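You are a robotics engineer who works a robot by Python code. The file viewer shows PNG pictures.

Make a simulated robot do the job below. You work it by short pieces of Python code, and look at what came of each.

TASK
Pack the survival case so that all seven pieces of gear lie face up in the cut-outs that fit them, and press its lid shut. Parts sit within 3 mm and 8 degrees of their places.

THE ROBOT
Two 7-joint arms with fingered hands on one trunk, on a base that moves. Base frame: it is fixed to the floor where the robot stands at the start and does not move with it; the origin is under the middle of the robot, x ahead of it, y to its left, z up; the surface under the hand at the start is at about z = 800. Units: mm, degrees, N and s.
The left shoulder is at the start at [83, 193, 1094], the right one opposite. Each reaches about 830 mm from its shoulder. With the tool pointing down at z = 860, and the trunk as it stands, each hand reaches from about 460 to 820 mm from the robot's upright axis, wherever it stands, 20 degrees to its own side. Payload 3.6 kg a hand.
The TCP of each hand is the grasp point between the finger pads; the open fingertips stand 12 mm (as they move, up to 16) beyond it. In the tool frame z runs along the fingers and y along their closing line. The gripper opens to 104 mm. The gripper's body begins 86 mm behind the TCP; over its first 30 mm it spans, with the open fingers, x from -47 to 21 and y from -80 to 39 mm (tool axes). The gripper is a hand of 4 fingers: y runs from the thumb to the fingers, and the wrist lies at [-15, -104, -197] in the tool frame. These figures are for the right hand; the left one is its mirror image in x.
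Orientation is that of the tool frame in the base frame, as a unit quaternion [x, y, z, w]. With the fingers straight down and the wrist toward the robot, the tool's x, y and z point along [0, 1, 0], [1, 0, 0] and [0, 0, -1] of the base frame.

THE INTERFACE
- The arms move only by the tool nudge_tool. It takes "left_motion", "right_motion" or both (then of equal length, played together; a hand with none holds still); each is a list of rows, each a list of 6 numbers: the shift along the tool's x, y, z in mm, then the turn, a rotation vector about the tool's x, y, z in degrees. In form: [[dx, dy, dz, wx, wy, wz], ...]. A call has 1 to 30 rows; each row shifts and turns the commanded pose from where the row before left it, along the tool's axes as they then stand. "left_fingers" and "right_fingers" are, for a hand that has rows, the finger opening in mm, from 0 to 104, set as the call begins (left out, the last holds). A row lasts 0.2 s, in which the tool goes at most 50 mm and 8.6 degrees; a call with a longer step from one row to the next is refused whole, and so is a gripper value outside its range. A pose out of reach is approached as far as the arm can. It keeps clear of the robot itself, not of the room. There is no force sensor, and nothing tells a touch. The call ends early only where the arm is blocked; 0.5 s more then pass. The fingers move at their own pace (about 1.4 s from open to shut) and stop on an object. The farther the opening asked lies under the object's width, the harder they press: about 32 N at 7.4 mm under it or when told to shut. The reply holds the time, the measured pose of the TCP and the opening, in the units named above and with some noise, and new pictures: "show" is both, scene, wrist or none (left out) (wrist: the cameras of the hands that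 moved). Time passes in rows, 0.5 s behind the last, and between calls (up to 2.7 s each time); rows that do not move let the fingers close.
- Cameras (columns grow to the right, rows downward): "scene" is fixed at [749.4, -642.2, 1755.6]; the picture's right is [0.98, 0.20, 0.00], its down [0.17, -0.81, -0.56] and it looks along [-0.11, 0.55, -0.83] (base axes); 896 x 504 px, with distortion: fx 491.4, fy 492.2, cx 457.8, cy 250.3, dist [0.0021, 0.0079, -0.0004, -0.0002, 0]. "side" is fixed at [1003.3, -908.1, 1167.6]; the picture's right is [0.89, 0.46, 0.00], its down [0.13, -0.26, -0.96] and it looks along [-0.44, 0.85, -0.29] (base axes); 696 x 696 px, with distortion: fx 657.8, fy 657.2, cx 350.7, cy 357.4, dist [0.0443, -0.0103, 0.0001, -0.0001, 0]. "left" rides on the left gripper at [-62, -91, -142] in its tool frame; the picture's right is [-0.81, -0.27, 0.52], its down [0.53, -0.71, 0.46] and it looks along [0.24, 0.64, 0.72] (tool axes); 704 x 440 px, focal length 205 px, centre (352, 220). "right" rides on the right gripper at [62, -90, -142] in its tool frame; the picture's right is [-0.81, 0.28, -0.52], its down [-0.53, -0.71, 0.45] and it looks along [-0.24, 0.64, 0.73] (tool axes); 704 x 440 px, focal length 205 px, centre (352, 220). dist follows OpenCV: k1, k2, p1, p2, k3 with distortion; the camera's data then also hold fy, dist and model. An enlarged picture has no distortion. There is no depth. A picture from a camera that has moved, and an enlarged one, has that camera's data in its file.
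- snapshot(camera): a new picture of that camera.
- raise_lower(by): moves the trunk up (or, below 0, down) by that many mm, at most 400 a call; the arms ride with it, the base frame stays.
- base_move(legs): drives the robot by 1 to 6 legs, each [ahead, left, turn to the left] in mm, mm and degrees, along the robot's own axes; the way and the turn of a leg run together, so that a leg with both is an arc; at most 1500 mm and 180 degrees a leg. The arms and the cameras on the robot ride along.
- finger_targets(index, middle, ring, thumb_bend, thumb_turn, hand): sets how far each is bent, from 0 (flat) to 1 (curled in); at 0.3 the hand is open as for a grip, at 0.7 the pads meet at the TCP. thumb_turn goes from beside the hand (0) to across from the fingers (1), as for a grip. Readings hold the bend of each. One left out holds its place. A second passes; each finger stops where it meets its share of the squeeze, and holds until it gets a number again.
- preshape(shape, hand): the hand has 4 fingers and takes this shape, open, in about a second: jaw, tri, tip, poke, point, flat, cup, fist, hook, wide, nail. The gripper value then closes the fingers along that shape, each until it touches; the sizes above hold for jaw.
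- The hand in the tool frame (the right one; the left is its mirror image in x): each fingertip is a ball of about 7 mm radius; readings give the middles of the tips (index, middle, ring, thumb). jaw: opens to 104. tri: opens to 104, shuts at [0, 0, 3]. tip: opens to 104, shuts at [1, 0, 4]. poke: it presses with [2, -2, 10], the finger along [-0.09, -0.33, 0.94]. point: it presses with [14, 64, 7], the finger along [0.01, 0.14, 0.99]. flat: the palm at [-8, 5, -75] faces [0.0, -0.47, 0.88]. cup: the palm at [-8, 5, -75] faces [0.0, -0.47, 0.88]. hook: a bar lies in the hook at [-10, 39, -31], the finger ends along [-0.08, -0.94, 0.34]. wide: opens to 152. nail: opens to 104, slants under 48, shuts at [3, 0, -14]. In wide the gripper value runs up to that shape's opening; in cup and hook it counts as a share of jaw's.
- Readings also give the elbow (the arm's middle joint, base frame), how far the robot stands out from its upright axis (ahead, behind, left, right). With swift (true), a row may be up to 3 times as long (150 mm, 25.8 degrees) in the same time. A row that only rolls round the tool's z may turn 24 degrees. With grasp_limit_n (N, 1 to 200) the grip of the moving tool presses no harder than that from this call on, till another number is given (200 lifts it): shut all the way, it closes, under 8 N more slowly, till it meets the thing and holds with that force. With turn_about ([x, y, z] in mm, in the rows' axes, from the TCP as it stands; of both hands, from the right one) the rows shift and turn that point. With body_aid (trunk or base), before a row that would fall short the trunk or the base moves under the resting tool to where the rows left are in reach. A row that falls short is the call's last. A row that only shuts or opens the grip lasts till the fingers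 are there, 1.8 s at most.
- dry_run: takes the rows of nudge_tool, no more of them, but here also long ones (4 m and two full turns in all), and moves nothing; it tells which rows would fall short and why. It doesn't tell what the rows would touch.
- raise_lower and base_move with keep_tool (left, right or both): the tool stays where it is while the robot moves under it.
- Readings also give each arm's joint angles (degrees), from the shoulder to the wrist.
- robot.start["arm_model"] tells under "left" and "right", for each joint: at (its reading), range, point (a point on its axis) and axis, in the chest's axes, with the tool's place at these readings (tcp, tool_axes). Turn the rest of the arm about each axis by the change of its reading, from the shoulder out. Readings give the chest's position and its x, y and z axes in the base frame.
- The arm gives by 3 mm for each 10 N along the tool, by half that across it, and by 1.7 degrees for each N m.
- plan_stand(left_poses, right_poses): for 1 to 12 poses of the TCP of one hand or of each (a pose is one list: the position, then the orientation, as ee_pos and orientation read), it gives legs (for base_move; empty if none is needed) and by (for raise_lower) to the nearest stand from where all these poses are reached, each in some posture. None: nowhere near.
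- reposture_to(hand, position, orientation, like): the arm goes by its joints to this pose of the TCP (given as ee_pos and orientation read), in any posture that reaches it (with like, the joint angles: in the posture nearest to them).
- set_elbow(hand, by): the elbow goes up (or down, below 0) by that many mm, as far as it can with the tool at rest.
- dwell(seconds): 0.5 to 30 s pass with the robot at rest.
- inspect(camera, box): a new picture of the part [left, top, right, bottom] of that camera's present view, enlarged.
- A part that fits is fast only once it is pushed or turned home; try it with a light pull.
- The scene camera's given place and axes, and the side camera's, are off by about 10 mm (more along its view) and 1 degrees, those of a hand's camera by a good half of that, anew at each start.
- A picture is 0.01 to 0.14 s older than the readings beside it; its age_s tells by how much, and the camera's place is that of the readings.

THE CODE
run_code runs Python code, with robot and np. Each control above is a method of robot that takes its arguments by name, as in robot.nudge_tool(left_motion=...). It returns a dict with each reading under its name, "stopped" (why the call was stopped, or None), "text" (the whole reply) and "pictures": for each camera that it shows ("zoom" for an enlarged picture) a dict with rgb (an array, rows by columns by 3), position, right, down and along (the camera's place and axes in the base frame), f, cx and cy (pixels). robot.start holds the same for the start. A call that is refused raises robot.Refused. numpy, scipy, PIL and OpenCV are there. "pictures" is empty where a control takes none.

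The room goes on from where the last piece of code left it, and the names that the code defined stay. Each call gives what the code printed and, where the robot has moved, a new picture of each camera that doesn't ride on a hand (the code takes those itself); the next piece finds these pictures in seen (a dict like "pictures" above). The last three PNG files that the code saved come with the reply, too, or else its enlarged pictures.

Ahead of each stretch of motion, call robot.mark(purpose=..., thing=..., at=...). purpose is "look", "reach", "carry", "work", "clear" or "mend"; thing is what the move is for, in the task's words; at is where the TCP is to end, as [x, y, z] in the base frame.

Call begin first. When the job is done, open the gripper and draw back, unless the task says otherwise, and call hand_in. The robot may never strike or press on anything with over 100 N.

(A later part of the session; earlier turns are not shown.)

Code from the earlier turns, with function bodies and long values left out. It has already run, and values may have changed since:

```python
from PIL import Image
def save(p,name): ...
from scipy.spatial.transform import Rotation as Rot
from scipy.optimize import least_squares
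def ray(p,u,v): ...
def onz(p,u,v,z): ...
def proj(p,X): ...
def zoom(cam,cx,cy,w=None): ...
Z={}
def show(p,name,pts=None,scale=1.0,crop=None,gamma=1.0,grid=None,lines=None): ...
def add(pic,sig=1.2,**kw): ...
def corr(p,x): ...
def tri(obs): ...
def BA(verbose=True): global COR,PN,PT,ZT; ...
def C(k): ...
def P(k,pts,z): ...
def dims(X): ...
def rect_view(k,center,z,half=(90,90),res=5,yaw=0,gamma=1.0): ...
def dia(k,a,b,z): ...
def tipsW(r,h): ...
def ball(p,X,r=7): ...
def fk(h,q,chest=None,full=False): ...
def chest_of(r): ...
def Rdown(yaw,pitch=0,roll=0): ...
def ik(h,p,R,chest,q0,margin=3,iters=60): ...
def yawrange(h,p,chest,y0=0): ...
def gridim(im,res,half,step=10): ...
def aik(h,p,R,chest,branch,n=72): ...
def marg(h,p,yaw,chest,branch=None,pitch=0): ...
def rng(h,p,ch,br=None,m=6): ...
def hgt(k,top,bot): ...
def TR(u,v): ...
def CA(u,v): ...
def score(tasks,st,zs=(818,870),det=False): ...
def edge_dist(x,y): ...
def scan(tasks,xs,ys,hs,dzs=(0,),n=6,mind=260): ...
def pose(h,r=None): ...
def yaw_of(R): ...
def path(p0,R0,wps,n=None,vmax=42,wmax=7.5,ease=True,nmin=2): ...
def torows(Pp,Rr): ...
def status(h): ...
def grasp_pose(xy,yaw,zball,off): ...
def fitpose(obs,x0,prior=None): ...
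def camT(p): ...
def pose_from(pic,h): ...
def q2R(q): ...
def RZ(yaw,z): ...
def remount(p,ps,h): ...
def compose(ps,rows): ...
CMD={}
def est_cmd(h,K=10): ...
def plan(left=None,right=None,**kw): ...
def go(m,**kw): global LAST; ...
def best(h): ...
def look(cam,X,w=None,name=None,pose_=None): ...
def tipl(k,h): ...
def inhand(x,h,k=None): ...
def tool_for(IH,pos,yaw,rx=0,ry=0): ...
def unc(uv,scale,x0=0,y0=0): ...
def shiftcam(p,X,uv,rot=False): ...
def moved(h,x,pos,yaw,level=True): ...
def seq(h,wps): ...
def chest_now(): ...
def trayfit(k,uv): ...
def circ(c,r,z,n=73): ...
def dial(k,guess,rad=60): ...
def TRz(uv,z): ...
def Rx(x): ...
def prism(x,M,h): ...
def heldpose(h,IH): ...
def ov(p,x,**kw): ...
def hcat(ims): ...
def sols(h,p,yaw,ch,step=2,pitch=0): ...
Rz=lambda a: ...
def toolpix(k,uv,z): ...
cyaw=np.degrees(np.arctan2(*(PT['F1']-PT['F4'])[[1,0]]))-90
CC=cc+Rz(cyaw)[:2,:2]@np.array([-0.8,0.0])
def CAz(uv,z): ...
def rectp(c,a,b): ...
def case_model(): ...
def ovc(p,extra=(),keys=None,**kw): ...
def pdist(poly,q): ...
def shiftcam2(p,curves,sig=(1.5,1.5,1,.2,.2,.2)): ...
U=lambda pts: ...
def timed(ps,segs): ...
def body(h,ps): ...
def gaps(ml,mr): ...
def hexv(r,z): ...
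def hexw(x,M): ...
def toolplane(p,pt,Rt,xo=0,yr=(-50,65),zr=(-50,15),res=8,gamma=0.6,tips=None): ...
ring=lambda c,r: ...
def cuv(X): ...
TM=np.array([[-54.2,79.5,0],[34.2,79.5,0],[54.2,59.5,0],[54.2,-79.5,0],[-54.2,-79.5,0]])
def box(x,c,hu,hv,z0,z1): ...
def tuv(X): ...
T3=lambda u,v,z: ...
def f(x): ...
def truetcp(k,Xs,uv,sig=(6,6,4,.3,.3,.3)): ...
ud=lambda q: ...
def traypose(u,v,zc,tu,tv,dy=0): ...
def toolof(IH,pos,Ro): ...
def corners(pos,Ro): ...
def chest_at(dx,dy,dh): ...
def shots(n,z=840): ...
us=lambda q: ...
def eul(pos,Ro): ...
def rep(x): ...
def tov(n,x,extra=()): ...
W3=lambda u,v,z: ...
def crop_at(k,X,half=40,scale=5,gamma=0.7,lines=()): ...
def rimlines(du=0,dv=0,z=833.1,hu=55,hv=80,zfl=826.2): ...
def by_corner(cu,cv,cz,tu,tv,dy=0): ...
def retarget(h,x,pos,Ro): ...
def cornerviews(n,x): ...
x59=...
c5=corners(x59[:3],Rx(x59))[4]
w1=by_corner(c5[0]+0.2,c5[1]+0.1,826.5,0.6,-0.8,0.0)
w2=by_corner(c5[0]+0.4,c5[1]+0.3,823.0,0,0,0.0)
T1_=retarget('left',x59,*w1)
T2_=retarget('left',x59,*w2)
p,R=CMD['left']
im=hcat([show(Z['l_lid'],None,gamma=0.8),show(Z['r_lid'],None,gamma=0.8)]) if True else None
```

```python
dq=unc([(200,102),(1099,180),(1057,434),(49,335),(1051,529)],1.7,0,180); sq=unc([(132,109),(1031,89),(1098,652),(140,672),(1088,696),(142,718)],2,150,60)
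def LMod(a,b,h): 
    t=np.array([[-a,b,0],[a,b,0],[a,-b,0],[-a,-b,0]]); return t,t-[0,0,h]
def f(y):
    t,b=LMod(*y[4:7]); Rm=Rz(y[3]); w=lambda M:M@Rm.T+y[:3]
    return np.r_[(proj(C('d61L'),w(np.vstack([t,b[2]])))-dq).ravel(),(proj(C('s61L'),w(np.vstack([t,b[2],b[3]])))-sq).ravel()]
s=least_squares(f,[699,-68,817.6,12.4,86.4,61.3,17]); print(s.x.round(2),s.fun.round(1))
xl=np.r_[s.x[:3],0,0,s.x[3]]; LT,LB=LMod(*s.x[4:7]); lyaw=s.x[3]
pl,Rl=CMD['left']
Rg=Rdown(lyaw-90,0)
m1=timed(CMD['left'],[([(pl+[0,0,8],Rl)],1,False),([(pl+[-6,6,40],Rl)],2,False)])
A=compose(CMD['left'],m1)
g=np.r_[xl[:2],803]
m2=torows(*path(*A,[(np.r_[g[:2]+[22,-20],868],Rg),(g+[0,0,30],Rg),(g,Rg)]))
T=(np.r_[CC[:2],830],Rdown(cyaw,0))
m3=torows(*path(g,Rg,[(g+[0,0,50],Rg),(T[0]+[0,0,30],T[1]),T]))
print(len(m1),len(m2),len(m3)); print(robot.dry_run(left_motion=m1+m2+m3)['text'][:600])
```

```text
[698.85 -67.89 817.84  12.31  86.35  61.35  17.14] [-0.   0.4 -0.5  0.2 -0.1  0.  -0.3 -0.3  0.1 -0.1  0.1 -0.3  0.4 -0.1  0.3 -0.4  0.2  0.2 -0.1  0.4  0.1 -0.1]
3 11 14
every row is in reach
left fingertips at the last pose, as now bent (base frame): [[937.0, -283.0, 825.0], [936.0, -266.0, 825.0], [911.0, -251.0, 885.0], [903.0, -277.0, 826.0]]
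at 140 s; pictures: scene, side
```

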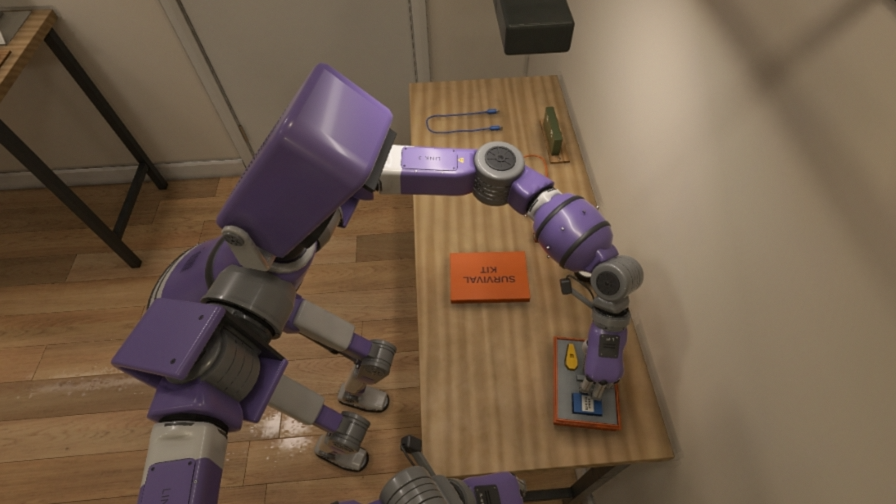

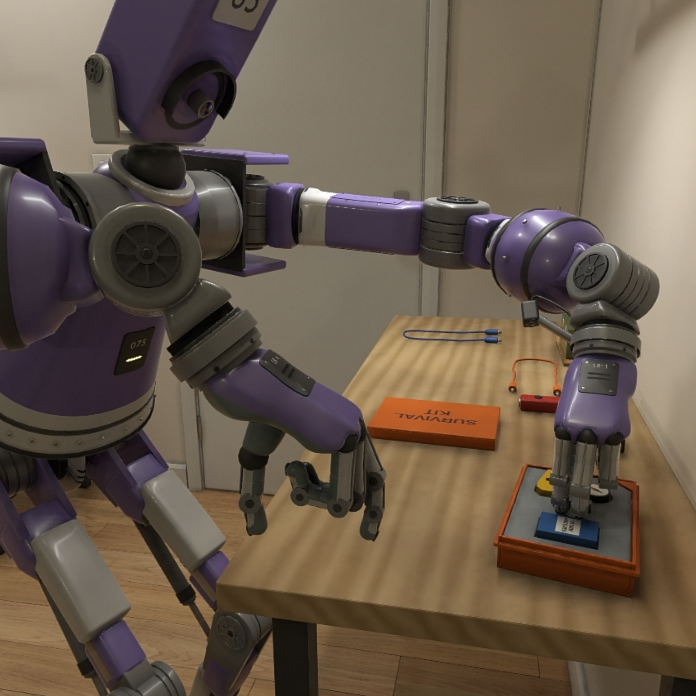

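```python
robot.mark(purpose='clear',thing='tray',at=A[0].round(1).tolist())
go({'left_motion':m1})
robot.mark(purpose='reach',thing='lid',at=[698.9,-67.9,806])
LAST=robot.preshape(shape='wide',hand='left')
print(LAST['left_fingertips'],LAST['left_opening'],LAST['left_bend'])
shots(62)
show(Z['d62'],'a.png',scale=1.5,gamma=0.7); show(Z['s62'],'b.png',scale=2,crop=(220,0,680,504),gamma=0.7); show(Z['l62_a'],'c.png',scale=1.7,gamma=0.7);
```

```text
t 141.3 stopped None rows [3]
left pos [ 915.1 -270.8  884.1] err [-0.4 -1.6  0.3] rot err [-0.05  0.14 -0.15] yaw -85.1 open 16.9 
  tips [[-8.9, 16.0, 4.3], [8.5, 16.0, 3.7], [24.7, -6.8, -55.6], [0.2, -18.4, 2.8]] q [123.1, 26.1, -92.5, 64.6, 118.0, -61.5, -49.4] elbow [689.7, 6.6, 1090.0]
[[-6.3, 79.3, -13.1], [10.9, 77.9, -10.5], [27.9, 79.1, -13.6], [1.0, -81.7, -13.5]] 147.9 [0.16, 0.19, 0.16, 0.0, 1.0]
at 142 s; pictures: scene, side, a.png, b.png, c.png
```

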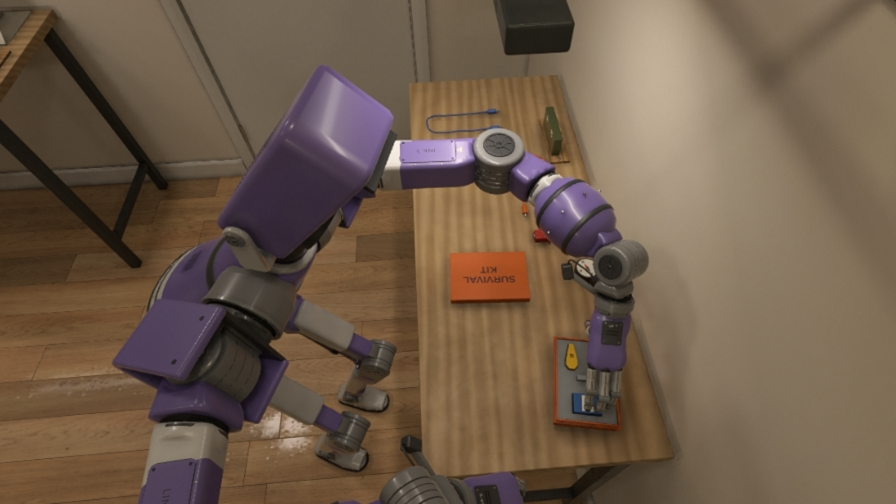

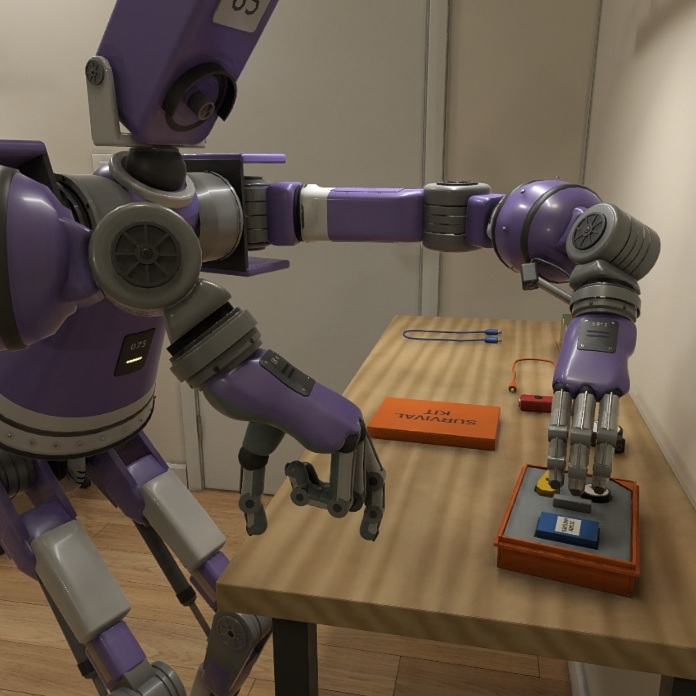

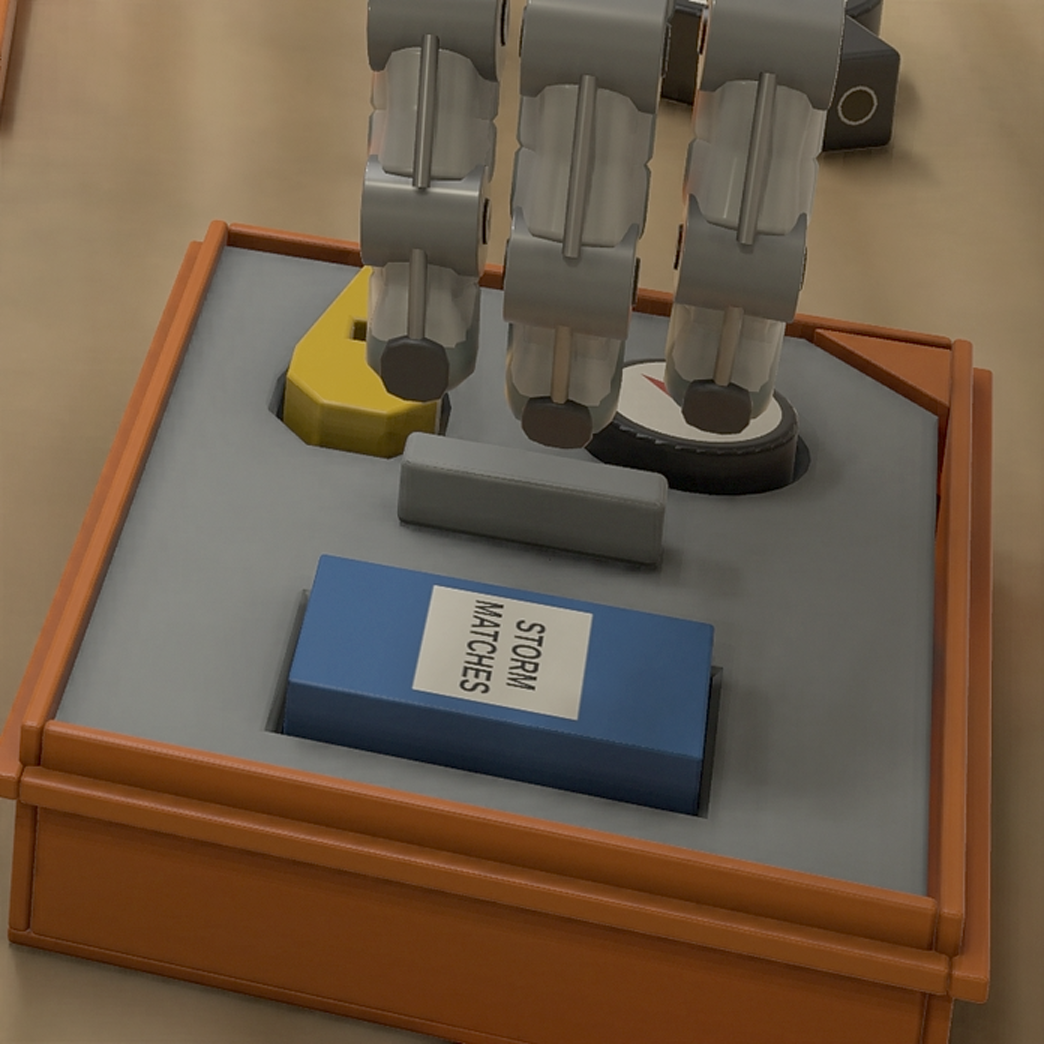

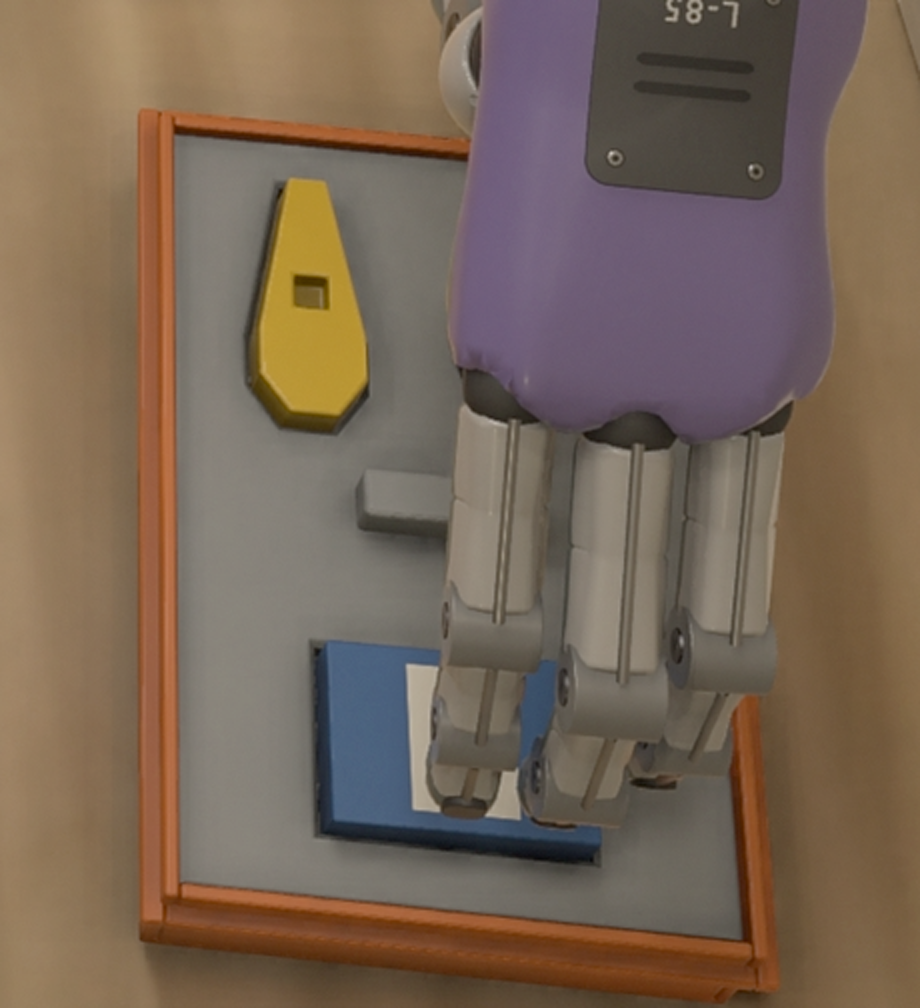

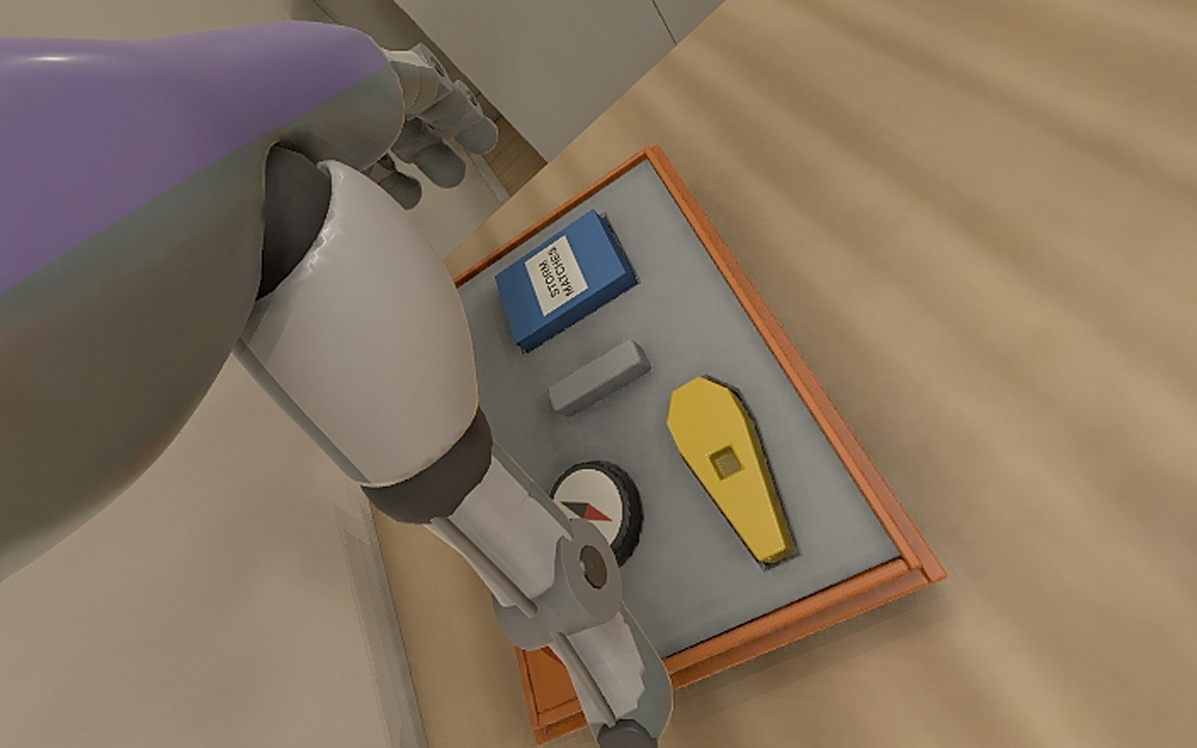

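```python
Rg=Rdown(lyaw-90,0)
g=np.r_[xl[:2],824]-Rg[:,0]*5
m2=torows(*path(*CMD['left'],[(np.r_[g[:2]+[26,-24],858],Rg),(g,Rg)]))
print(np.linalg.norm(np.array(m2)[:,:3],axis=1).round(0))
go({'left_motion':m2},left_fingers=136)
def lshots(n,c):
    look('side',c,w=170,name=f'd{n}'); look('scene',c,w=160,name=f's{n}'); look('left',c,w=520,name=f'l{n}_a'); look('right',c,w=160,name=f'r{n}_a')
lshots(63,np.r_[xl[:2],822])
ex=prism(xl,LT,17.14)
show(C('d63'),'a.png',scale=1.6,crop=(0,120,696,560),gamma=0.8,lines=tipl('d63','left')); show(C('s63'),'b.png',scale=1.8,crop=(150,0,750,504),gamma=0.8,lines=tipl('s63','left')); show(C('l63_a'),'c.png',scale=1.7,gamma=0.8,lines=[proj(C('l63_a'),L) for L in ex]+tipl('l63_a','left'));
```

```text
[26. 44. 41. 38. 35. 33. 30. 28. 26. 13.]
t 144.7 stopped None rows [10]
left pos [691.3 -70.5 823.4] err [-2.7 -1.5 -0.6] rot err [-0.12 -0.01 -0.02] yaw -77.7 open 135.4 
  tips [[-5.3, 74.6, -7.1], [11.0, 74.9, -5.6], [27.6, 75.7, -10.0], [-1.0, -76.1, -8.3]] q [117.8, 84.2, -99.6, 126.2, 104.7, -47.7, -41.3] elbow [475.0, 223.6, 1084.7]
at 145 s; pictures: scene, side, a.png, b.png, c.png
```

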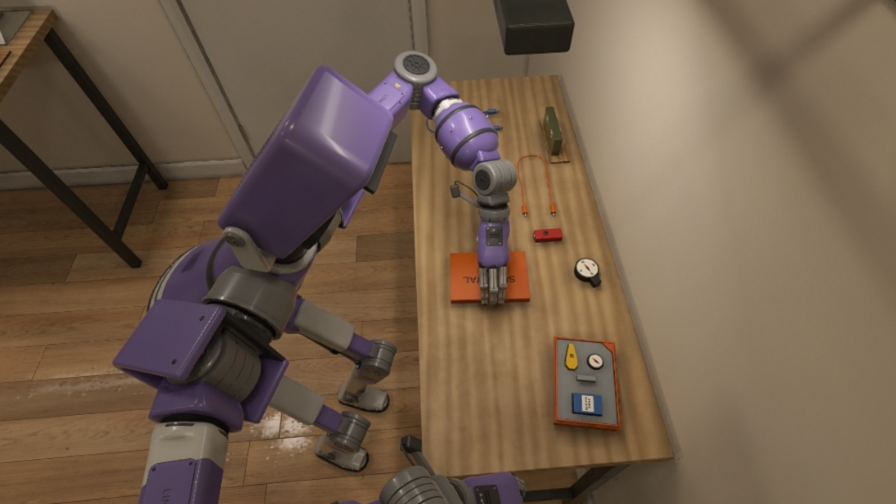

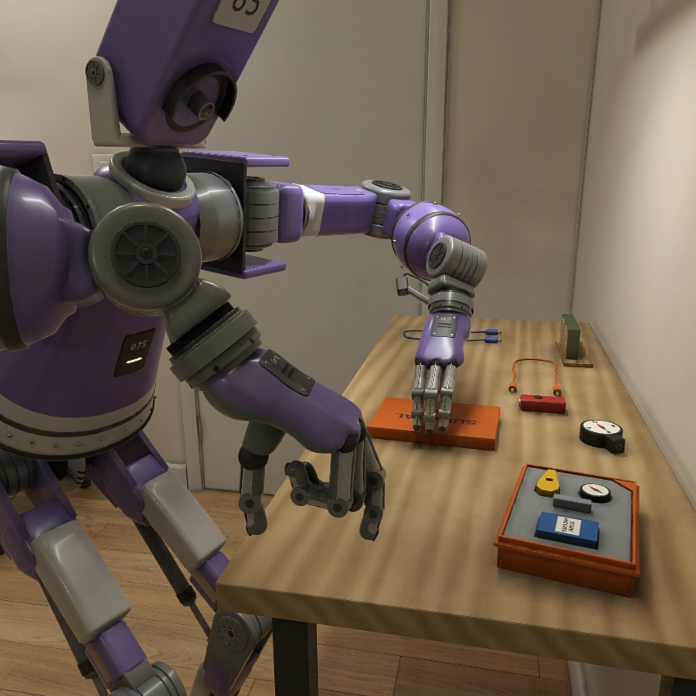

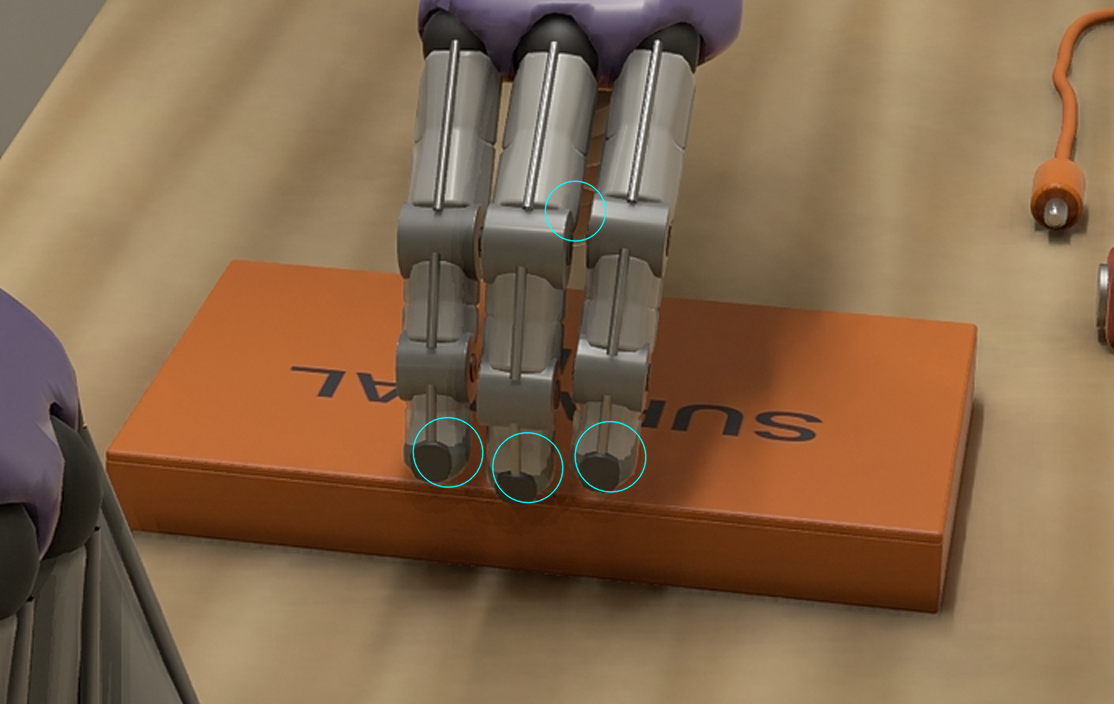

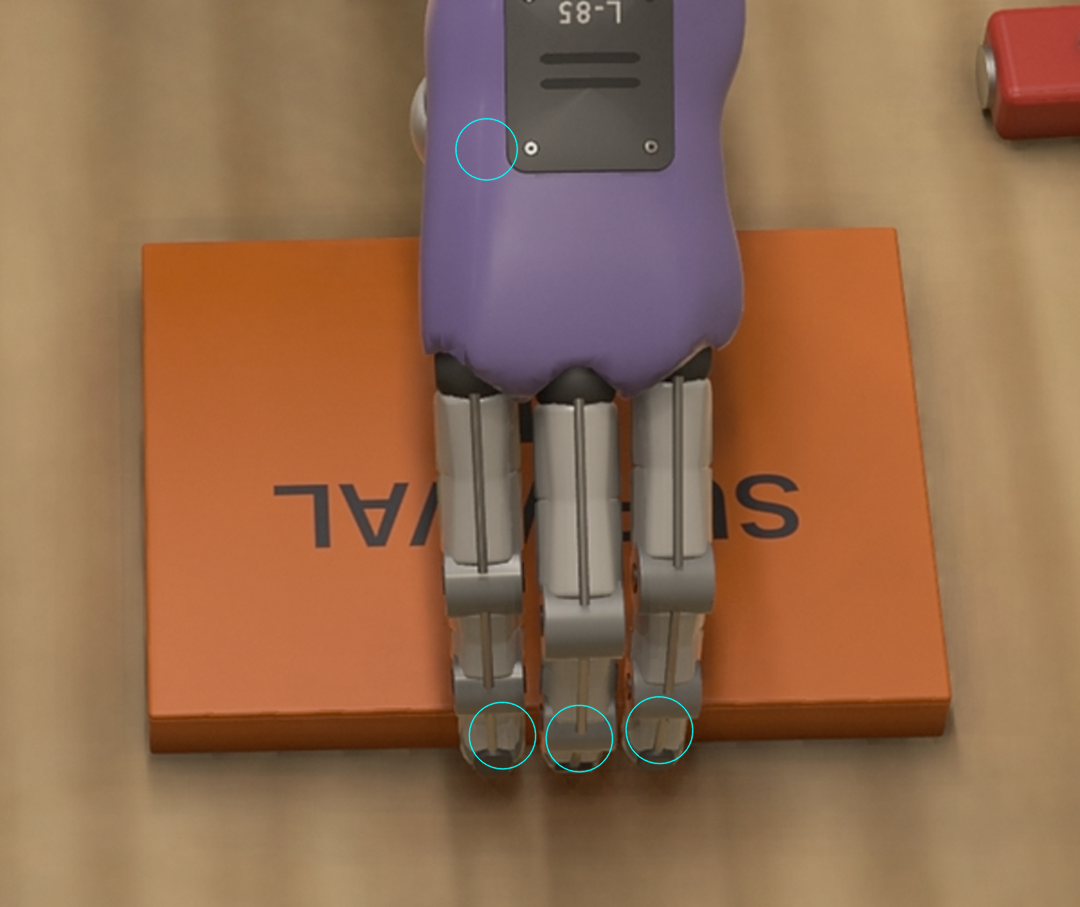

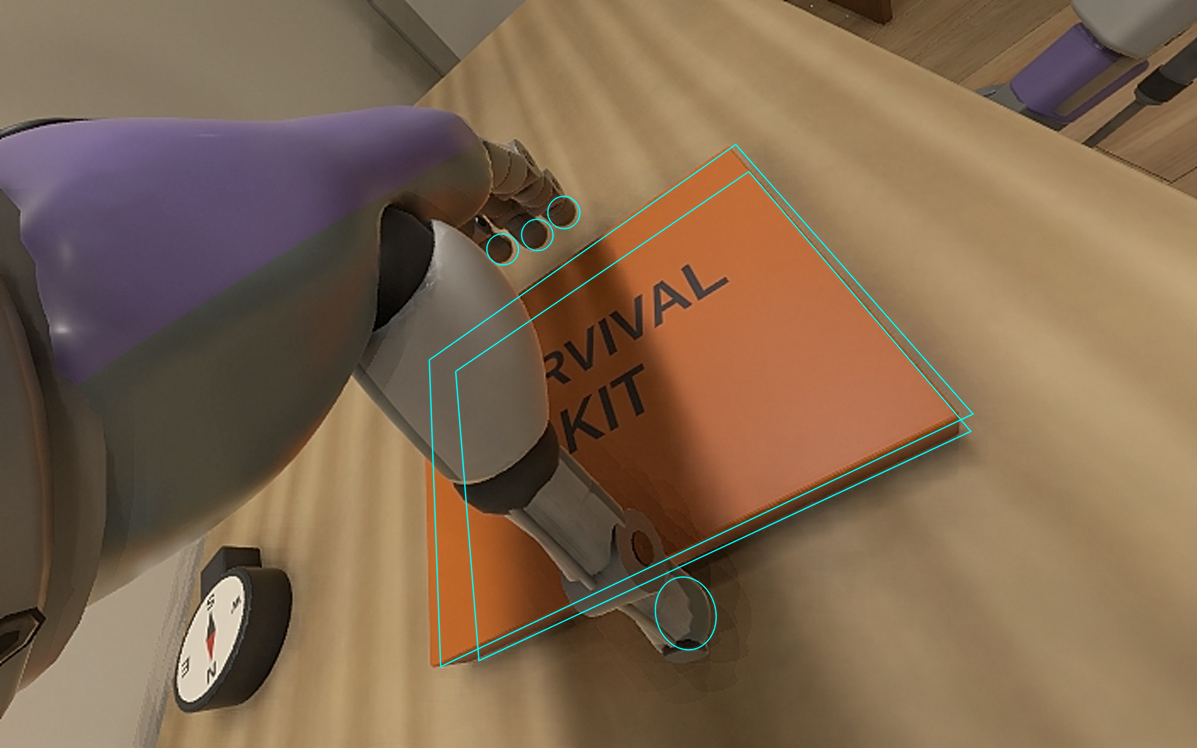

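```python
p,R=CMD['left']
tg=np.r_[p[:2]+[1.0,0.3],809.3]
robot.mark(purpose='reach',thing='lid',at=tg.round(1).tolist())
go(seq('left',[(p*0.35+tg*0.65,R),(tg,R)]))
go({'left_motion':[[0.]*6]},left_fingers=0,grasp_limit_n=10)
lshots(64,np.r_[xl[:2],815])
show(C('d64'),'a.png',scale=1.6,crop=(0,120,696,560),gamma=0.8,lines=[proj(C('d64'),L) for L in ex[:1]]); show(C('s64'),'b.png',scale=1.8,crop=(150,0,750,504),gamma=0.8,lines=[proj(C('s64'),L) for L in ex[:1]]); show(C('l64_a'),'c.png',scale=1.7,gamma=0.8);
```

```text
t 145.5 stopped None rows [2]
left pos [696.1 -68.1 807.9] err [ 1.1  0.6 -1.4] rot err [-0.12 -0.01 -0.02] yaw -77.7 open 135.4 
  tips [[-5.3, 74.6, -7.1], [11.0, 74.9, -5.6], [27.6, 75.7, -10.0], [-1.0, -76.1, -8.3]] q [115.9, 83.3, -100.4, 124.6, 104.3, -45.9, -42.9] elbow [479.6, 220.1, 1080.2]
t 146.6 stopped None rows [1]
left pos [695.8 -68.1 808.2] err [ 0.8  0.6 -1.1] rot err [-0.23 -0.02 -0.02] yaw -77.7 open 125.4 
  tips [[-6.2, 70.3, -5.0], [11.1, 65.1, 0.5], [27.9, 65.9, -4.1], [0.8, -71.8, -5.6]] q [115.9, 83.4, -100.4, 124.6, 104.4, -45.9, -43.0] elbow [479.6, 222.5, 1081.1]
at 147 s; pictures: scene, side, a.png, b.png, c.png
```

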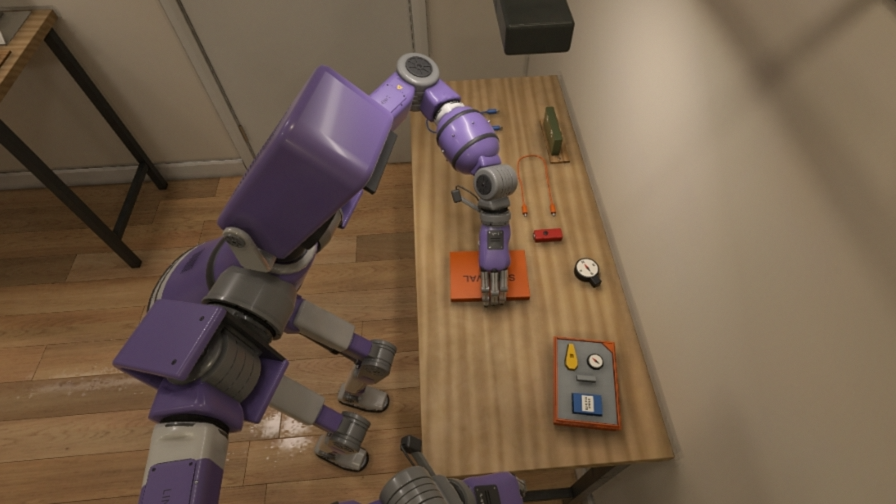

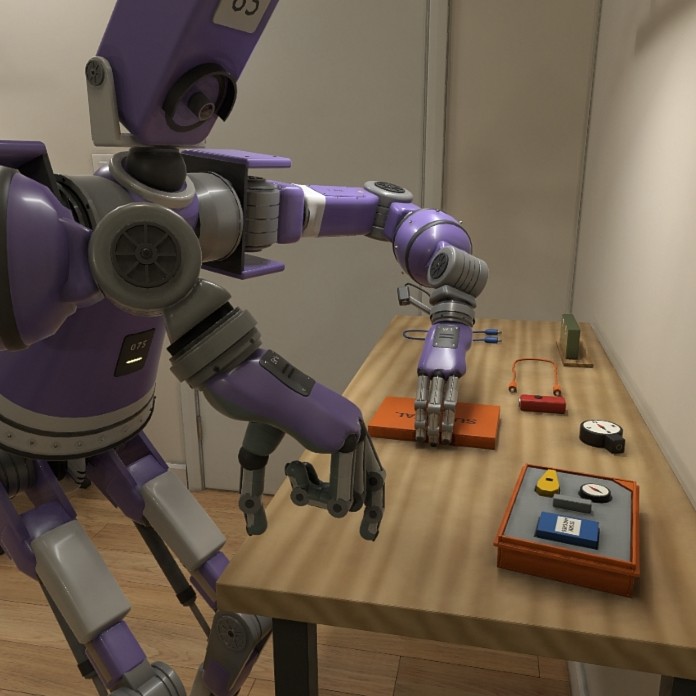

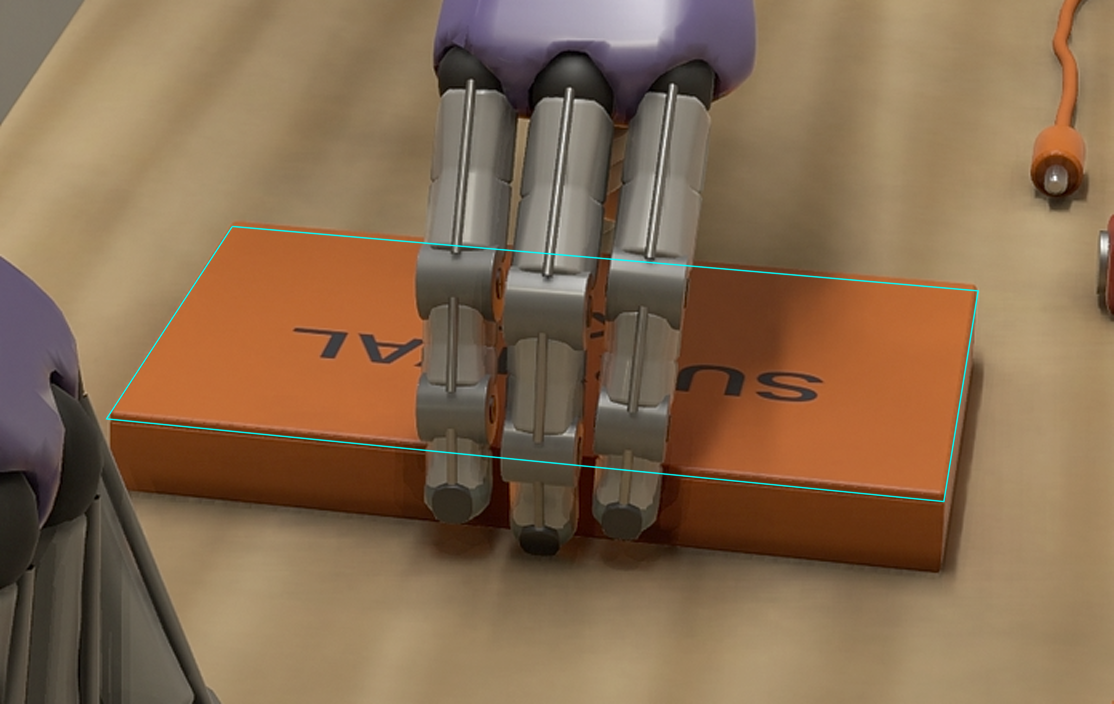

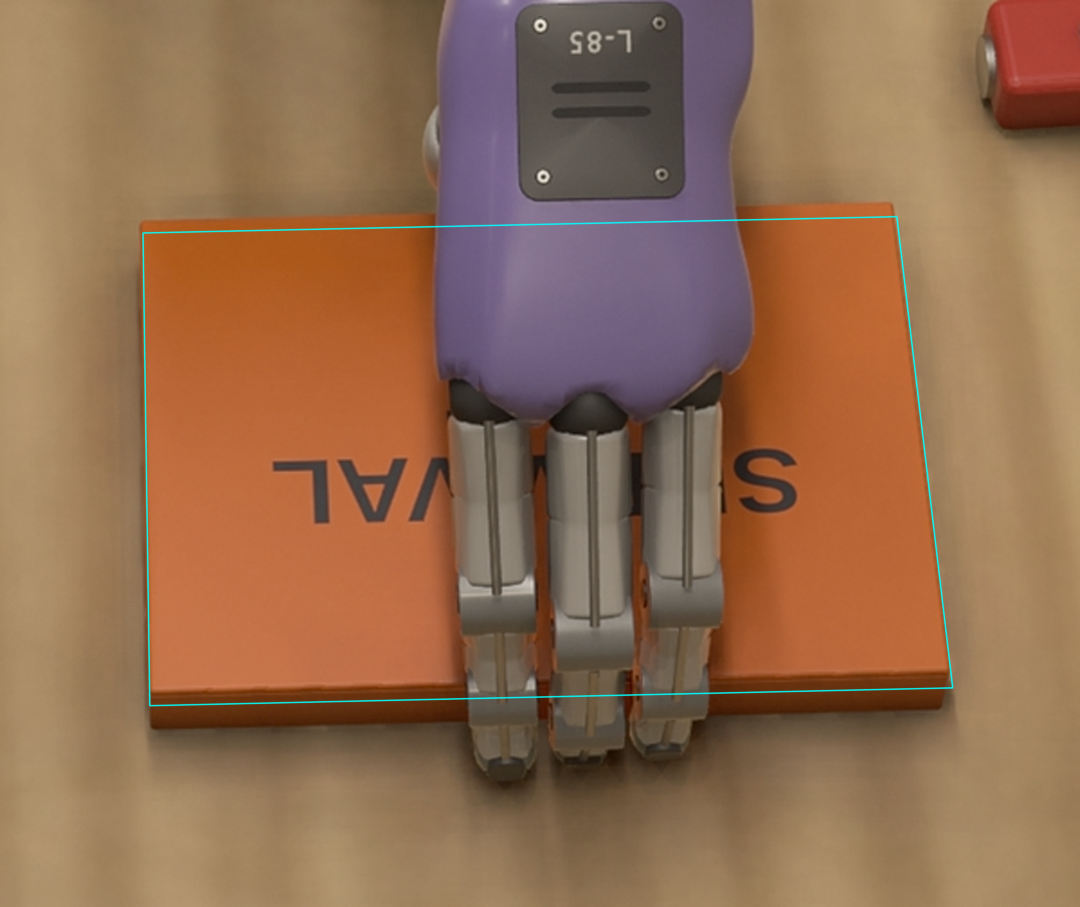

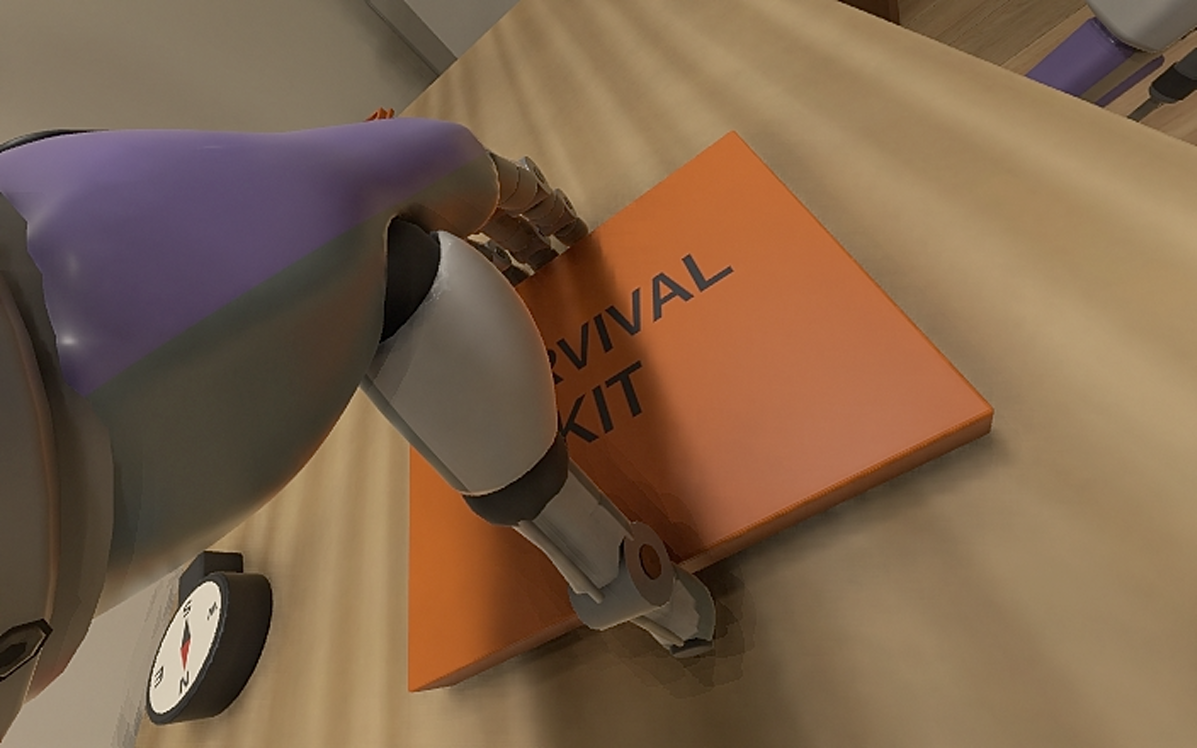

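```python
p,R=CMD['left']
robot.mark(purpose='carry',thing='lid',at=[round(CC[0],1),round(CC[1],1),836])
go(seq('left',[(p+[0,0,3],R),(p+[0,0,8],R),(p+[0,0,14],R)]))
lshots(65,np.r_[xl[:2],825])
show(C('d65'),'a.png',scale=1.6,crop=(0,120,696,560),gamma=0.8); show(C('s65'),'b.png',scale=1.8,crop=(150,0,750,504),gamma=0.8); show(C('l65_a'),'c.png',scale=1.7,gamma=0.8);
```

```text
t 147.7 stopped None rows [3]
left pos [695.3 -69.1 823.9] err [ 0.3 -0.4  0.6] rot err [-0.12 -0.01 -0.02] yaw -77.7 open 119.6 
  tips [[-6.2, 65.5, -2.1], [11.1, 65.1, 0.5], [27.6, 65.6, -2.7], [-1.5, -68.6, -2.5]] q [117.1, 84.0, -98.7, 125.6, 105.1, -48.1, -41.7] elbow [477.5, 222.6, 1080.3]
at 148 s; pictures: scene, side, a.png, b.png, c.png
```

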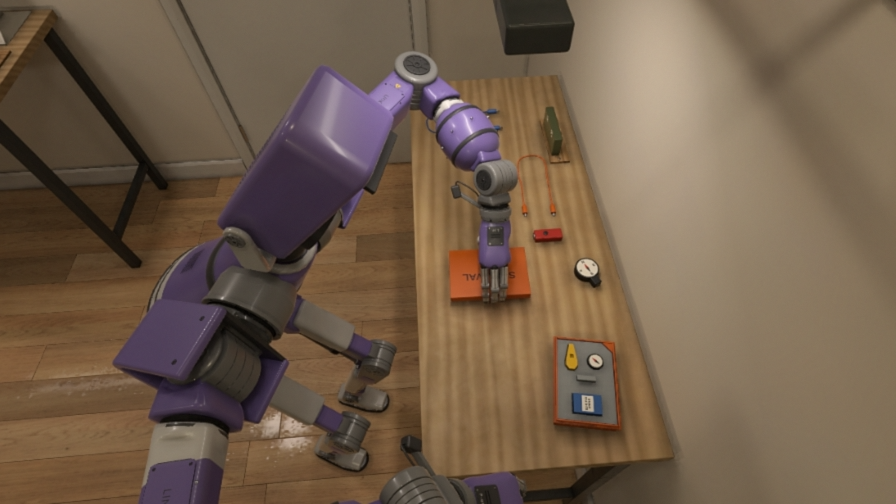

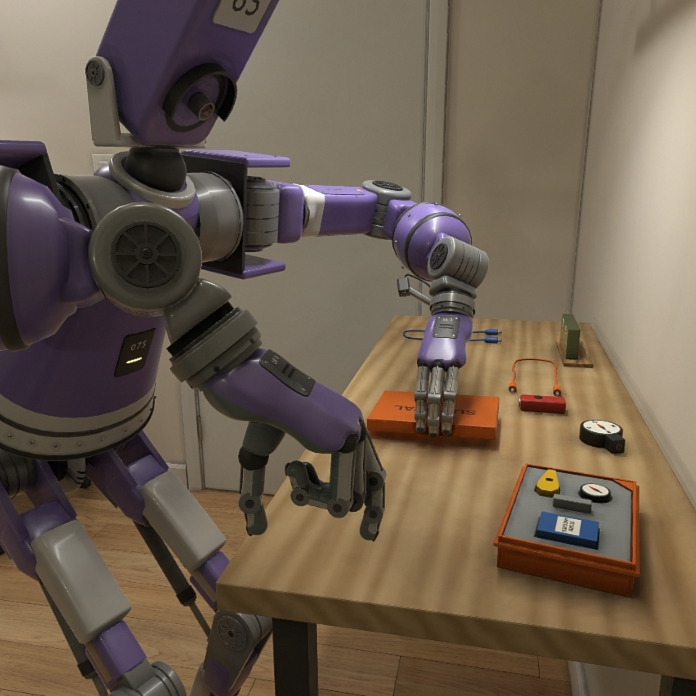

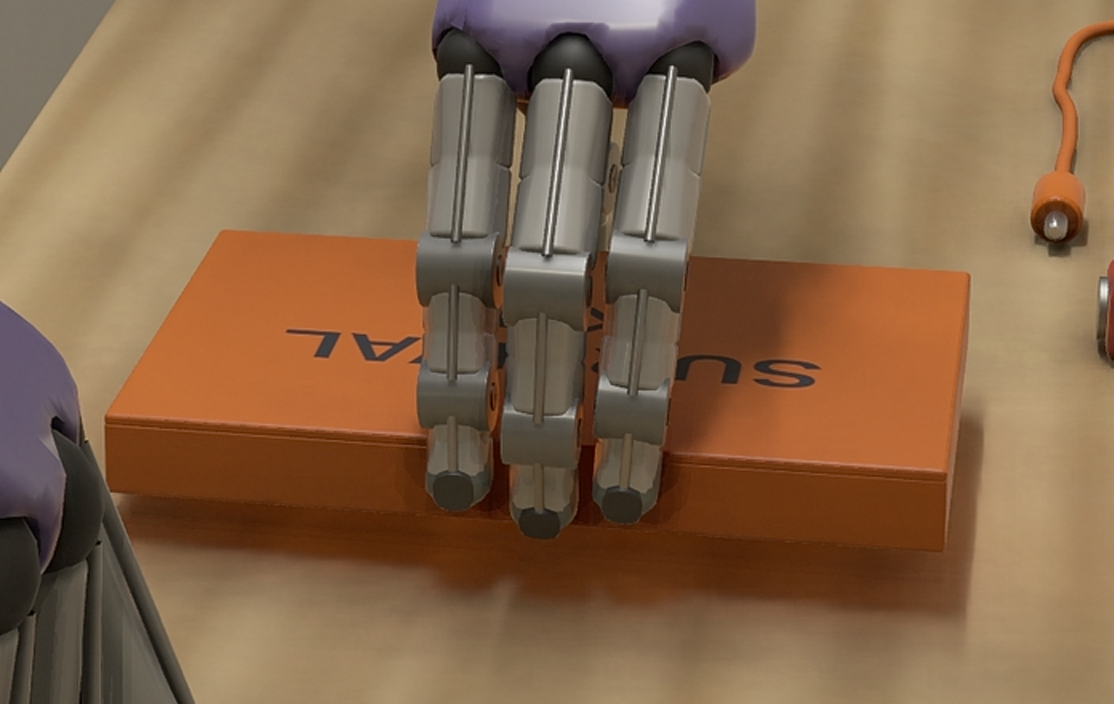

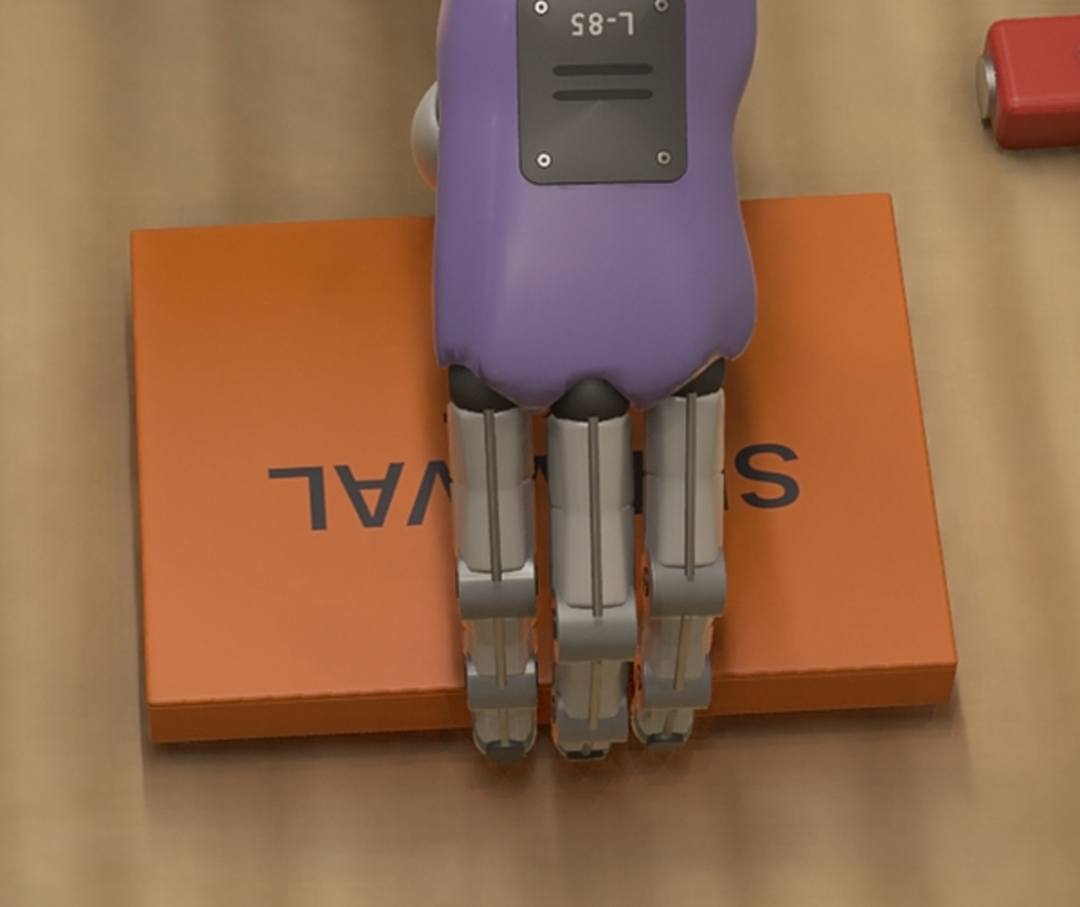

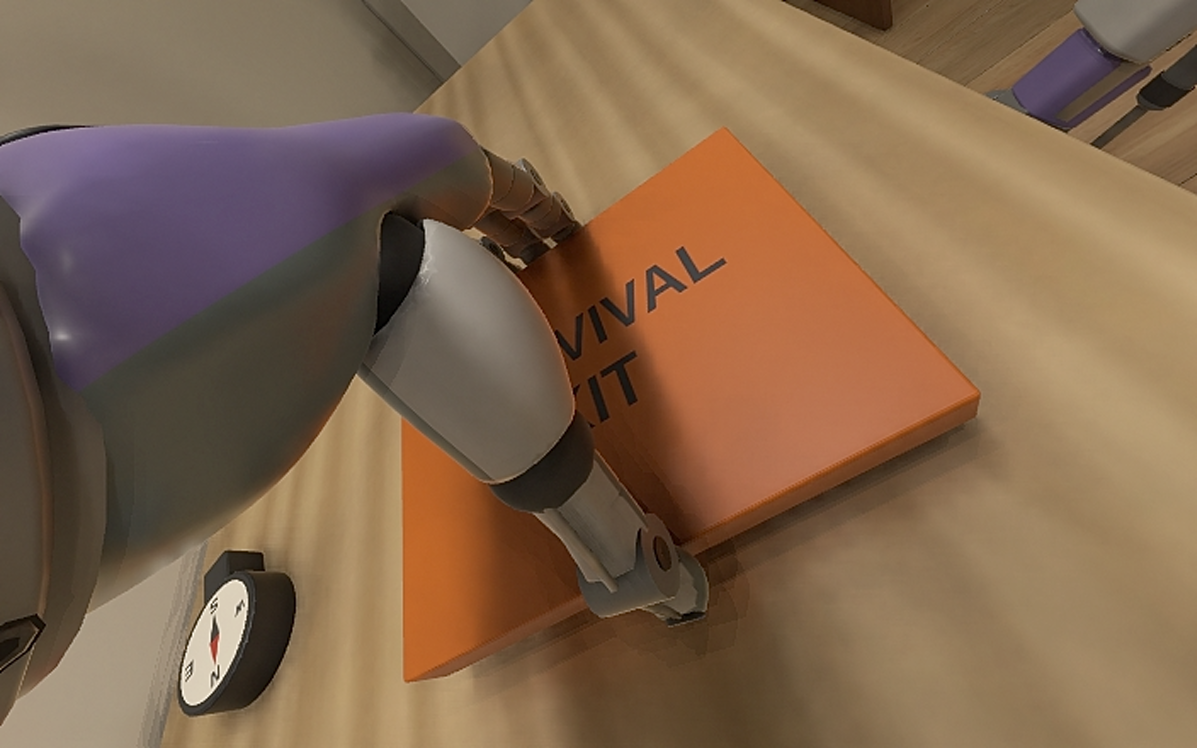

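```python
x65=fitpose([(C('d65'),np.vstack([LT,LB[[2,3]]]),unc([(221,229),(971,273),(949,473),(105,416),(943,552),(106,491)],1.6,0,120)),(C('s65'),np.vstack([LT,LB[[2,3]]]),unc([(131,230),(891,193),(958,662),(148,704),(950,703),(151,744)],1.8,150,0))],xl+[0,0,14,0,0,0],prior=[9,9,9,5,5,5])
IHl=inhand(x65,'left'); print(IHl[0].round(2),Rot.from_matrix(IHl[1]).as_euler('xyz',degrees=True).round(2))
shots(66)
def flangelines(du,dv,dy=0,z=834.1,zfl=827.1,fu=62,fv=87):
    W=lambda u,v,z:np.r_[CA(du,dv)[:2],z]+Rz(cyaw+dy)@[u,v,0]
    sq=[(-1,-1),(1,-1),(1,1),(-1,1),(-1,-1)]
    return [np.array([W(s*a,t*b,zz) for s,t in sq]) for a,b,zz in((55,80,z),(58,83,z),(58,83,zfl),(fu,fv,zfl))]
L=flangelines(-0.4,-0.7); rows=[]
for ln in((),L):
  for k,h,sc in(('d66',50,3),('s66',25,6)):
    rows.append(np.hstack([crop_at(k,W3(u,v,829),h,sc,lines=ln)[0] for u,v in[(-58,-83),(58,-83),(-58,83),(58,83)]]))
Image.fromarray(np.vstack(rows)).save('a.png')
show(Z['d66'],'b.png',scale=1.5,gamma=0.7); show(Z['s66'],'c.png',scale=2,crop=(220,0,680,504),gamma=0.7);
```

```text
fit [697.44 -67.51 830.7   -0.33  -1.17  13.44] sd [0.12 0.24 0.21 0.14 0.11 0.09] maxres 1.0
[ 2.54 -0.84 -7.1 ] [179.72   1.18  -1.15]
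at 148 s; pictures: a.png, b.png, c.png
```

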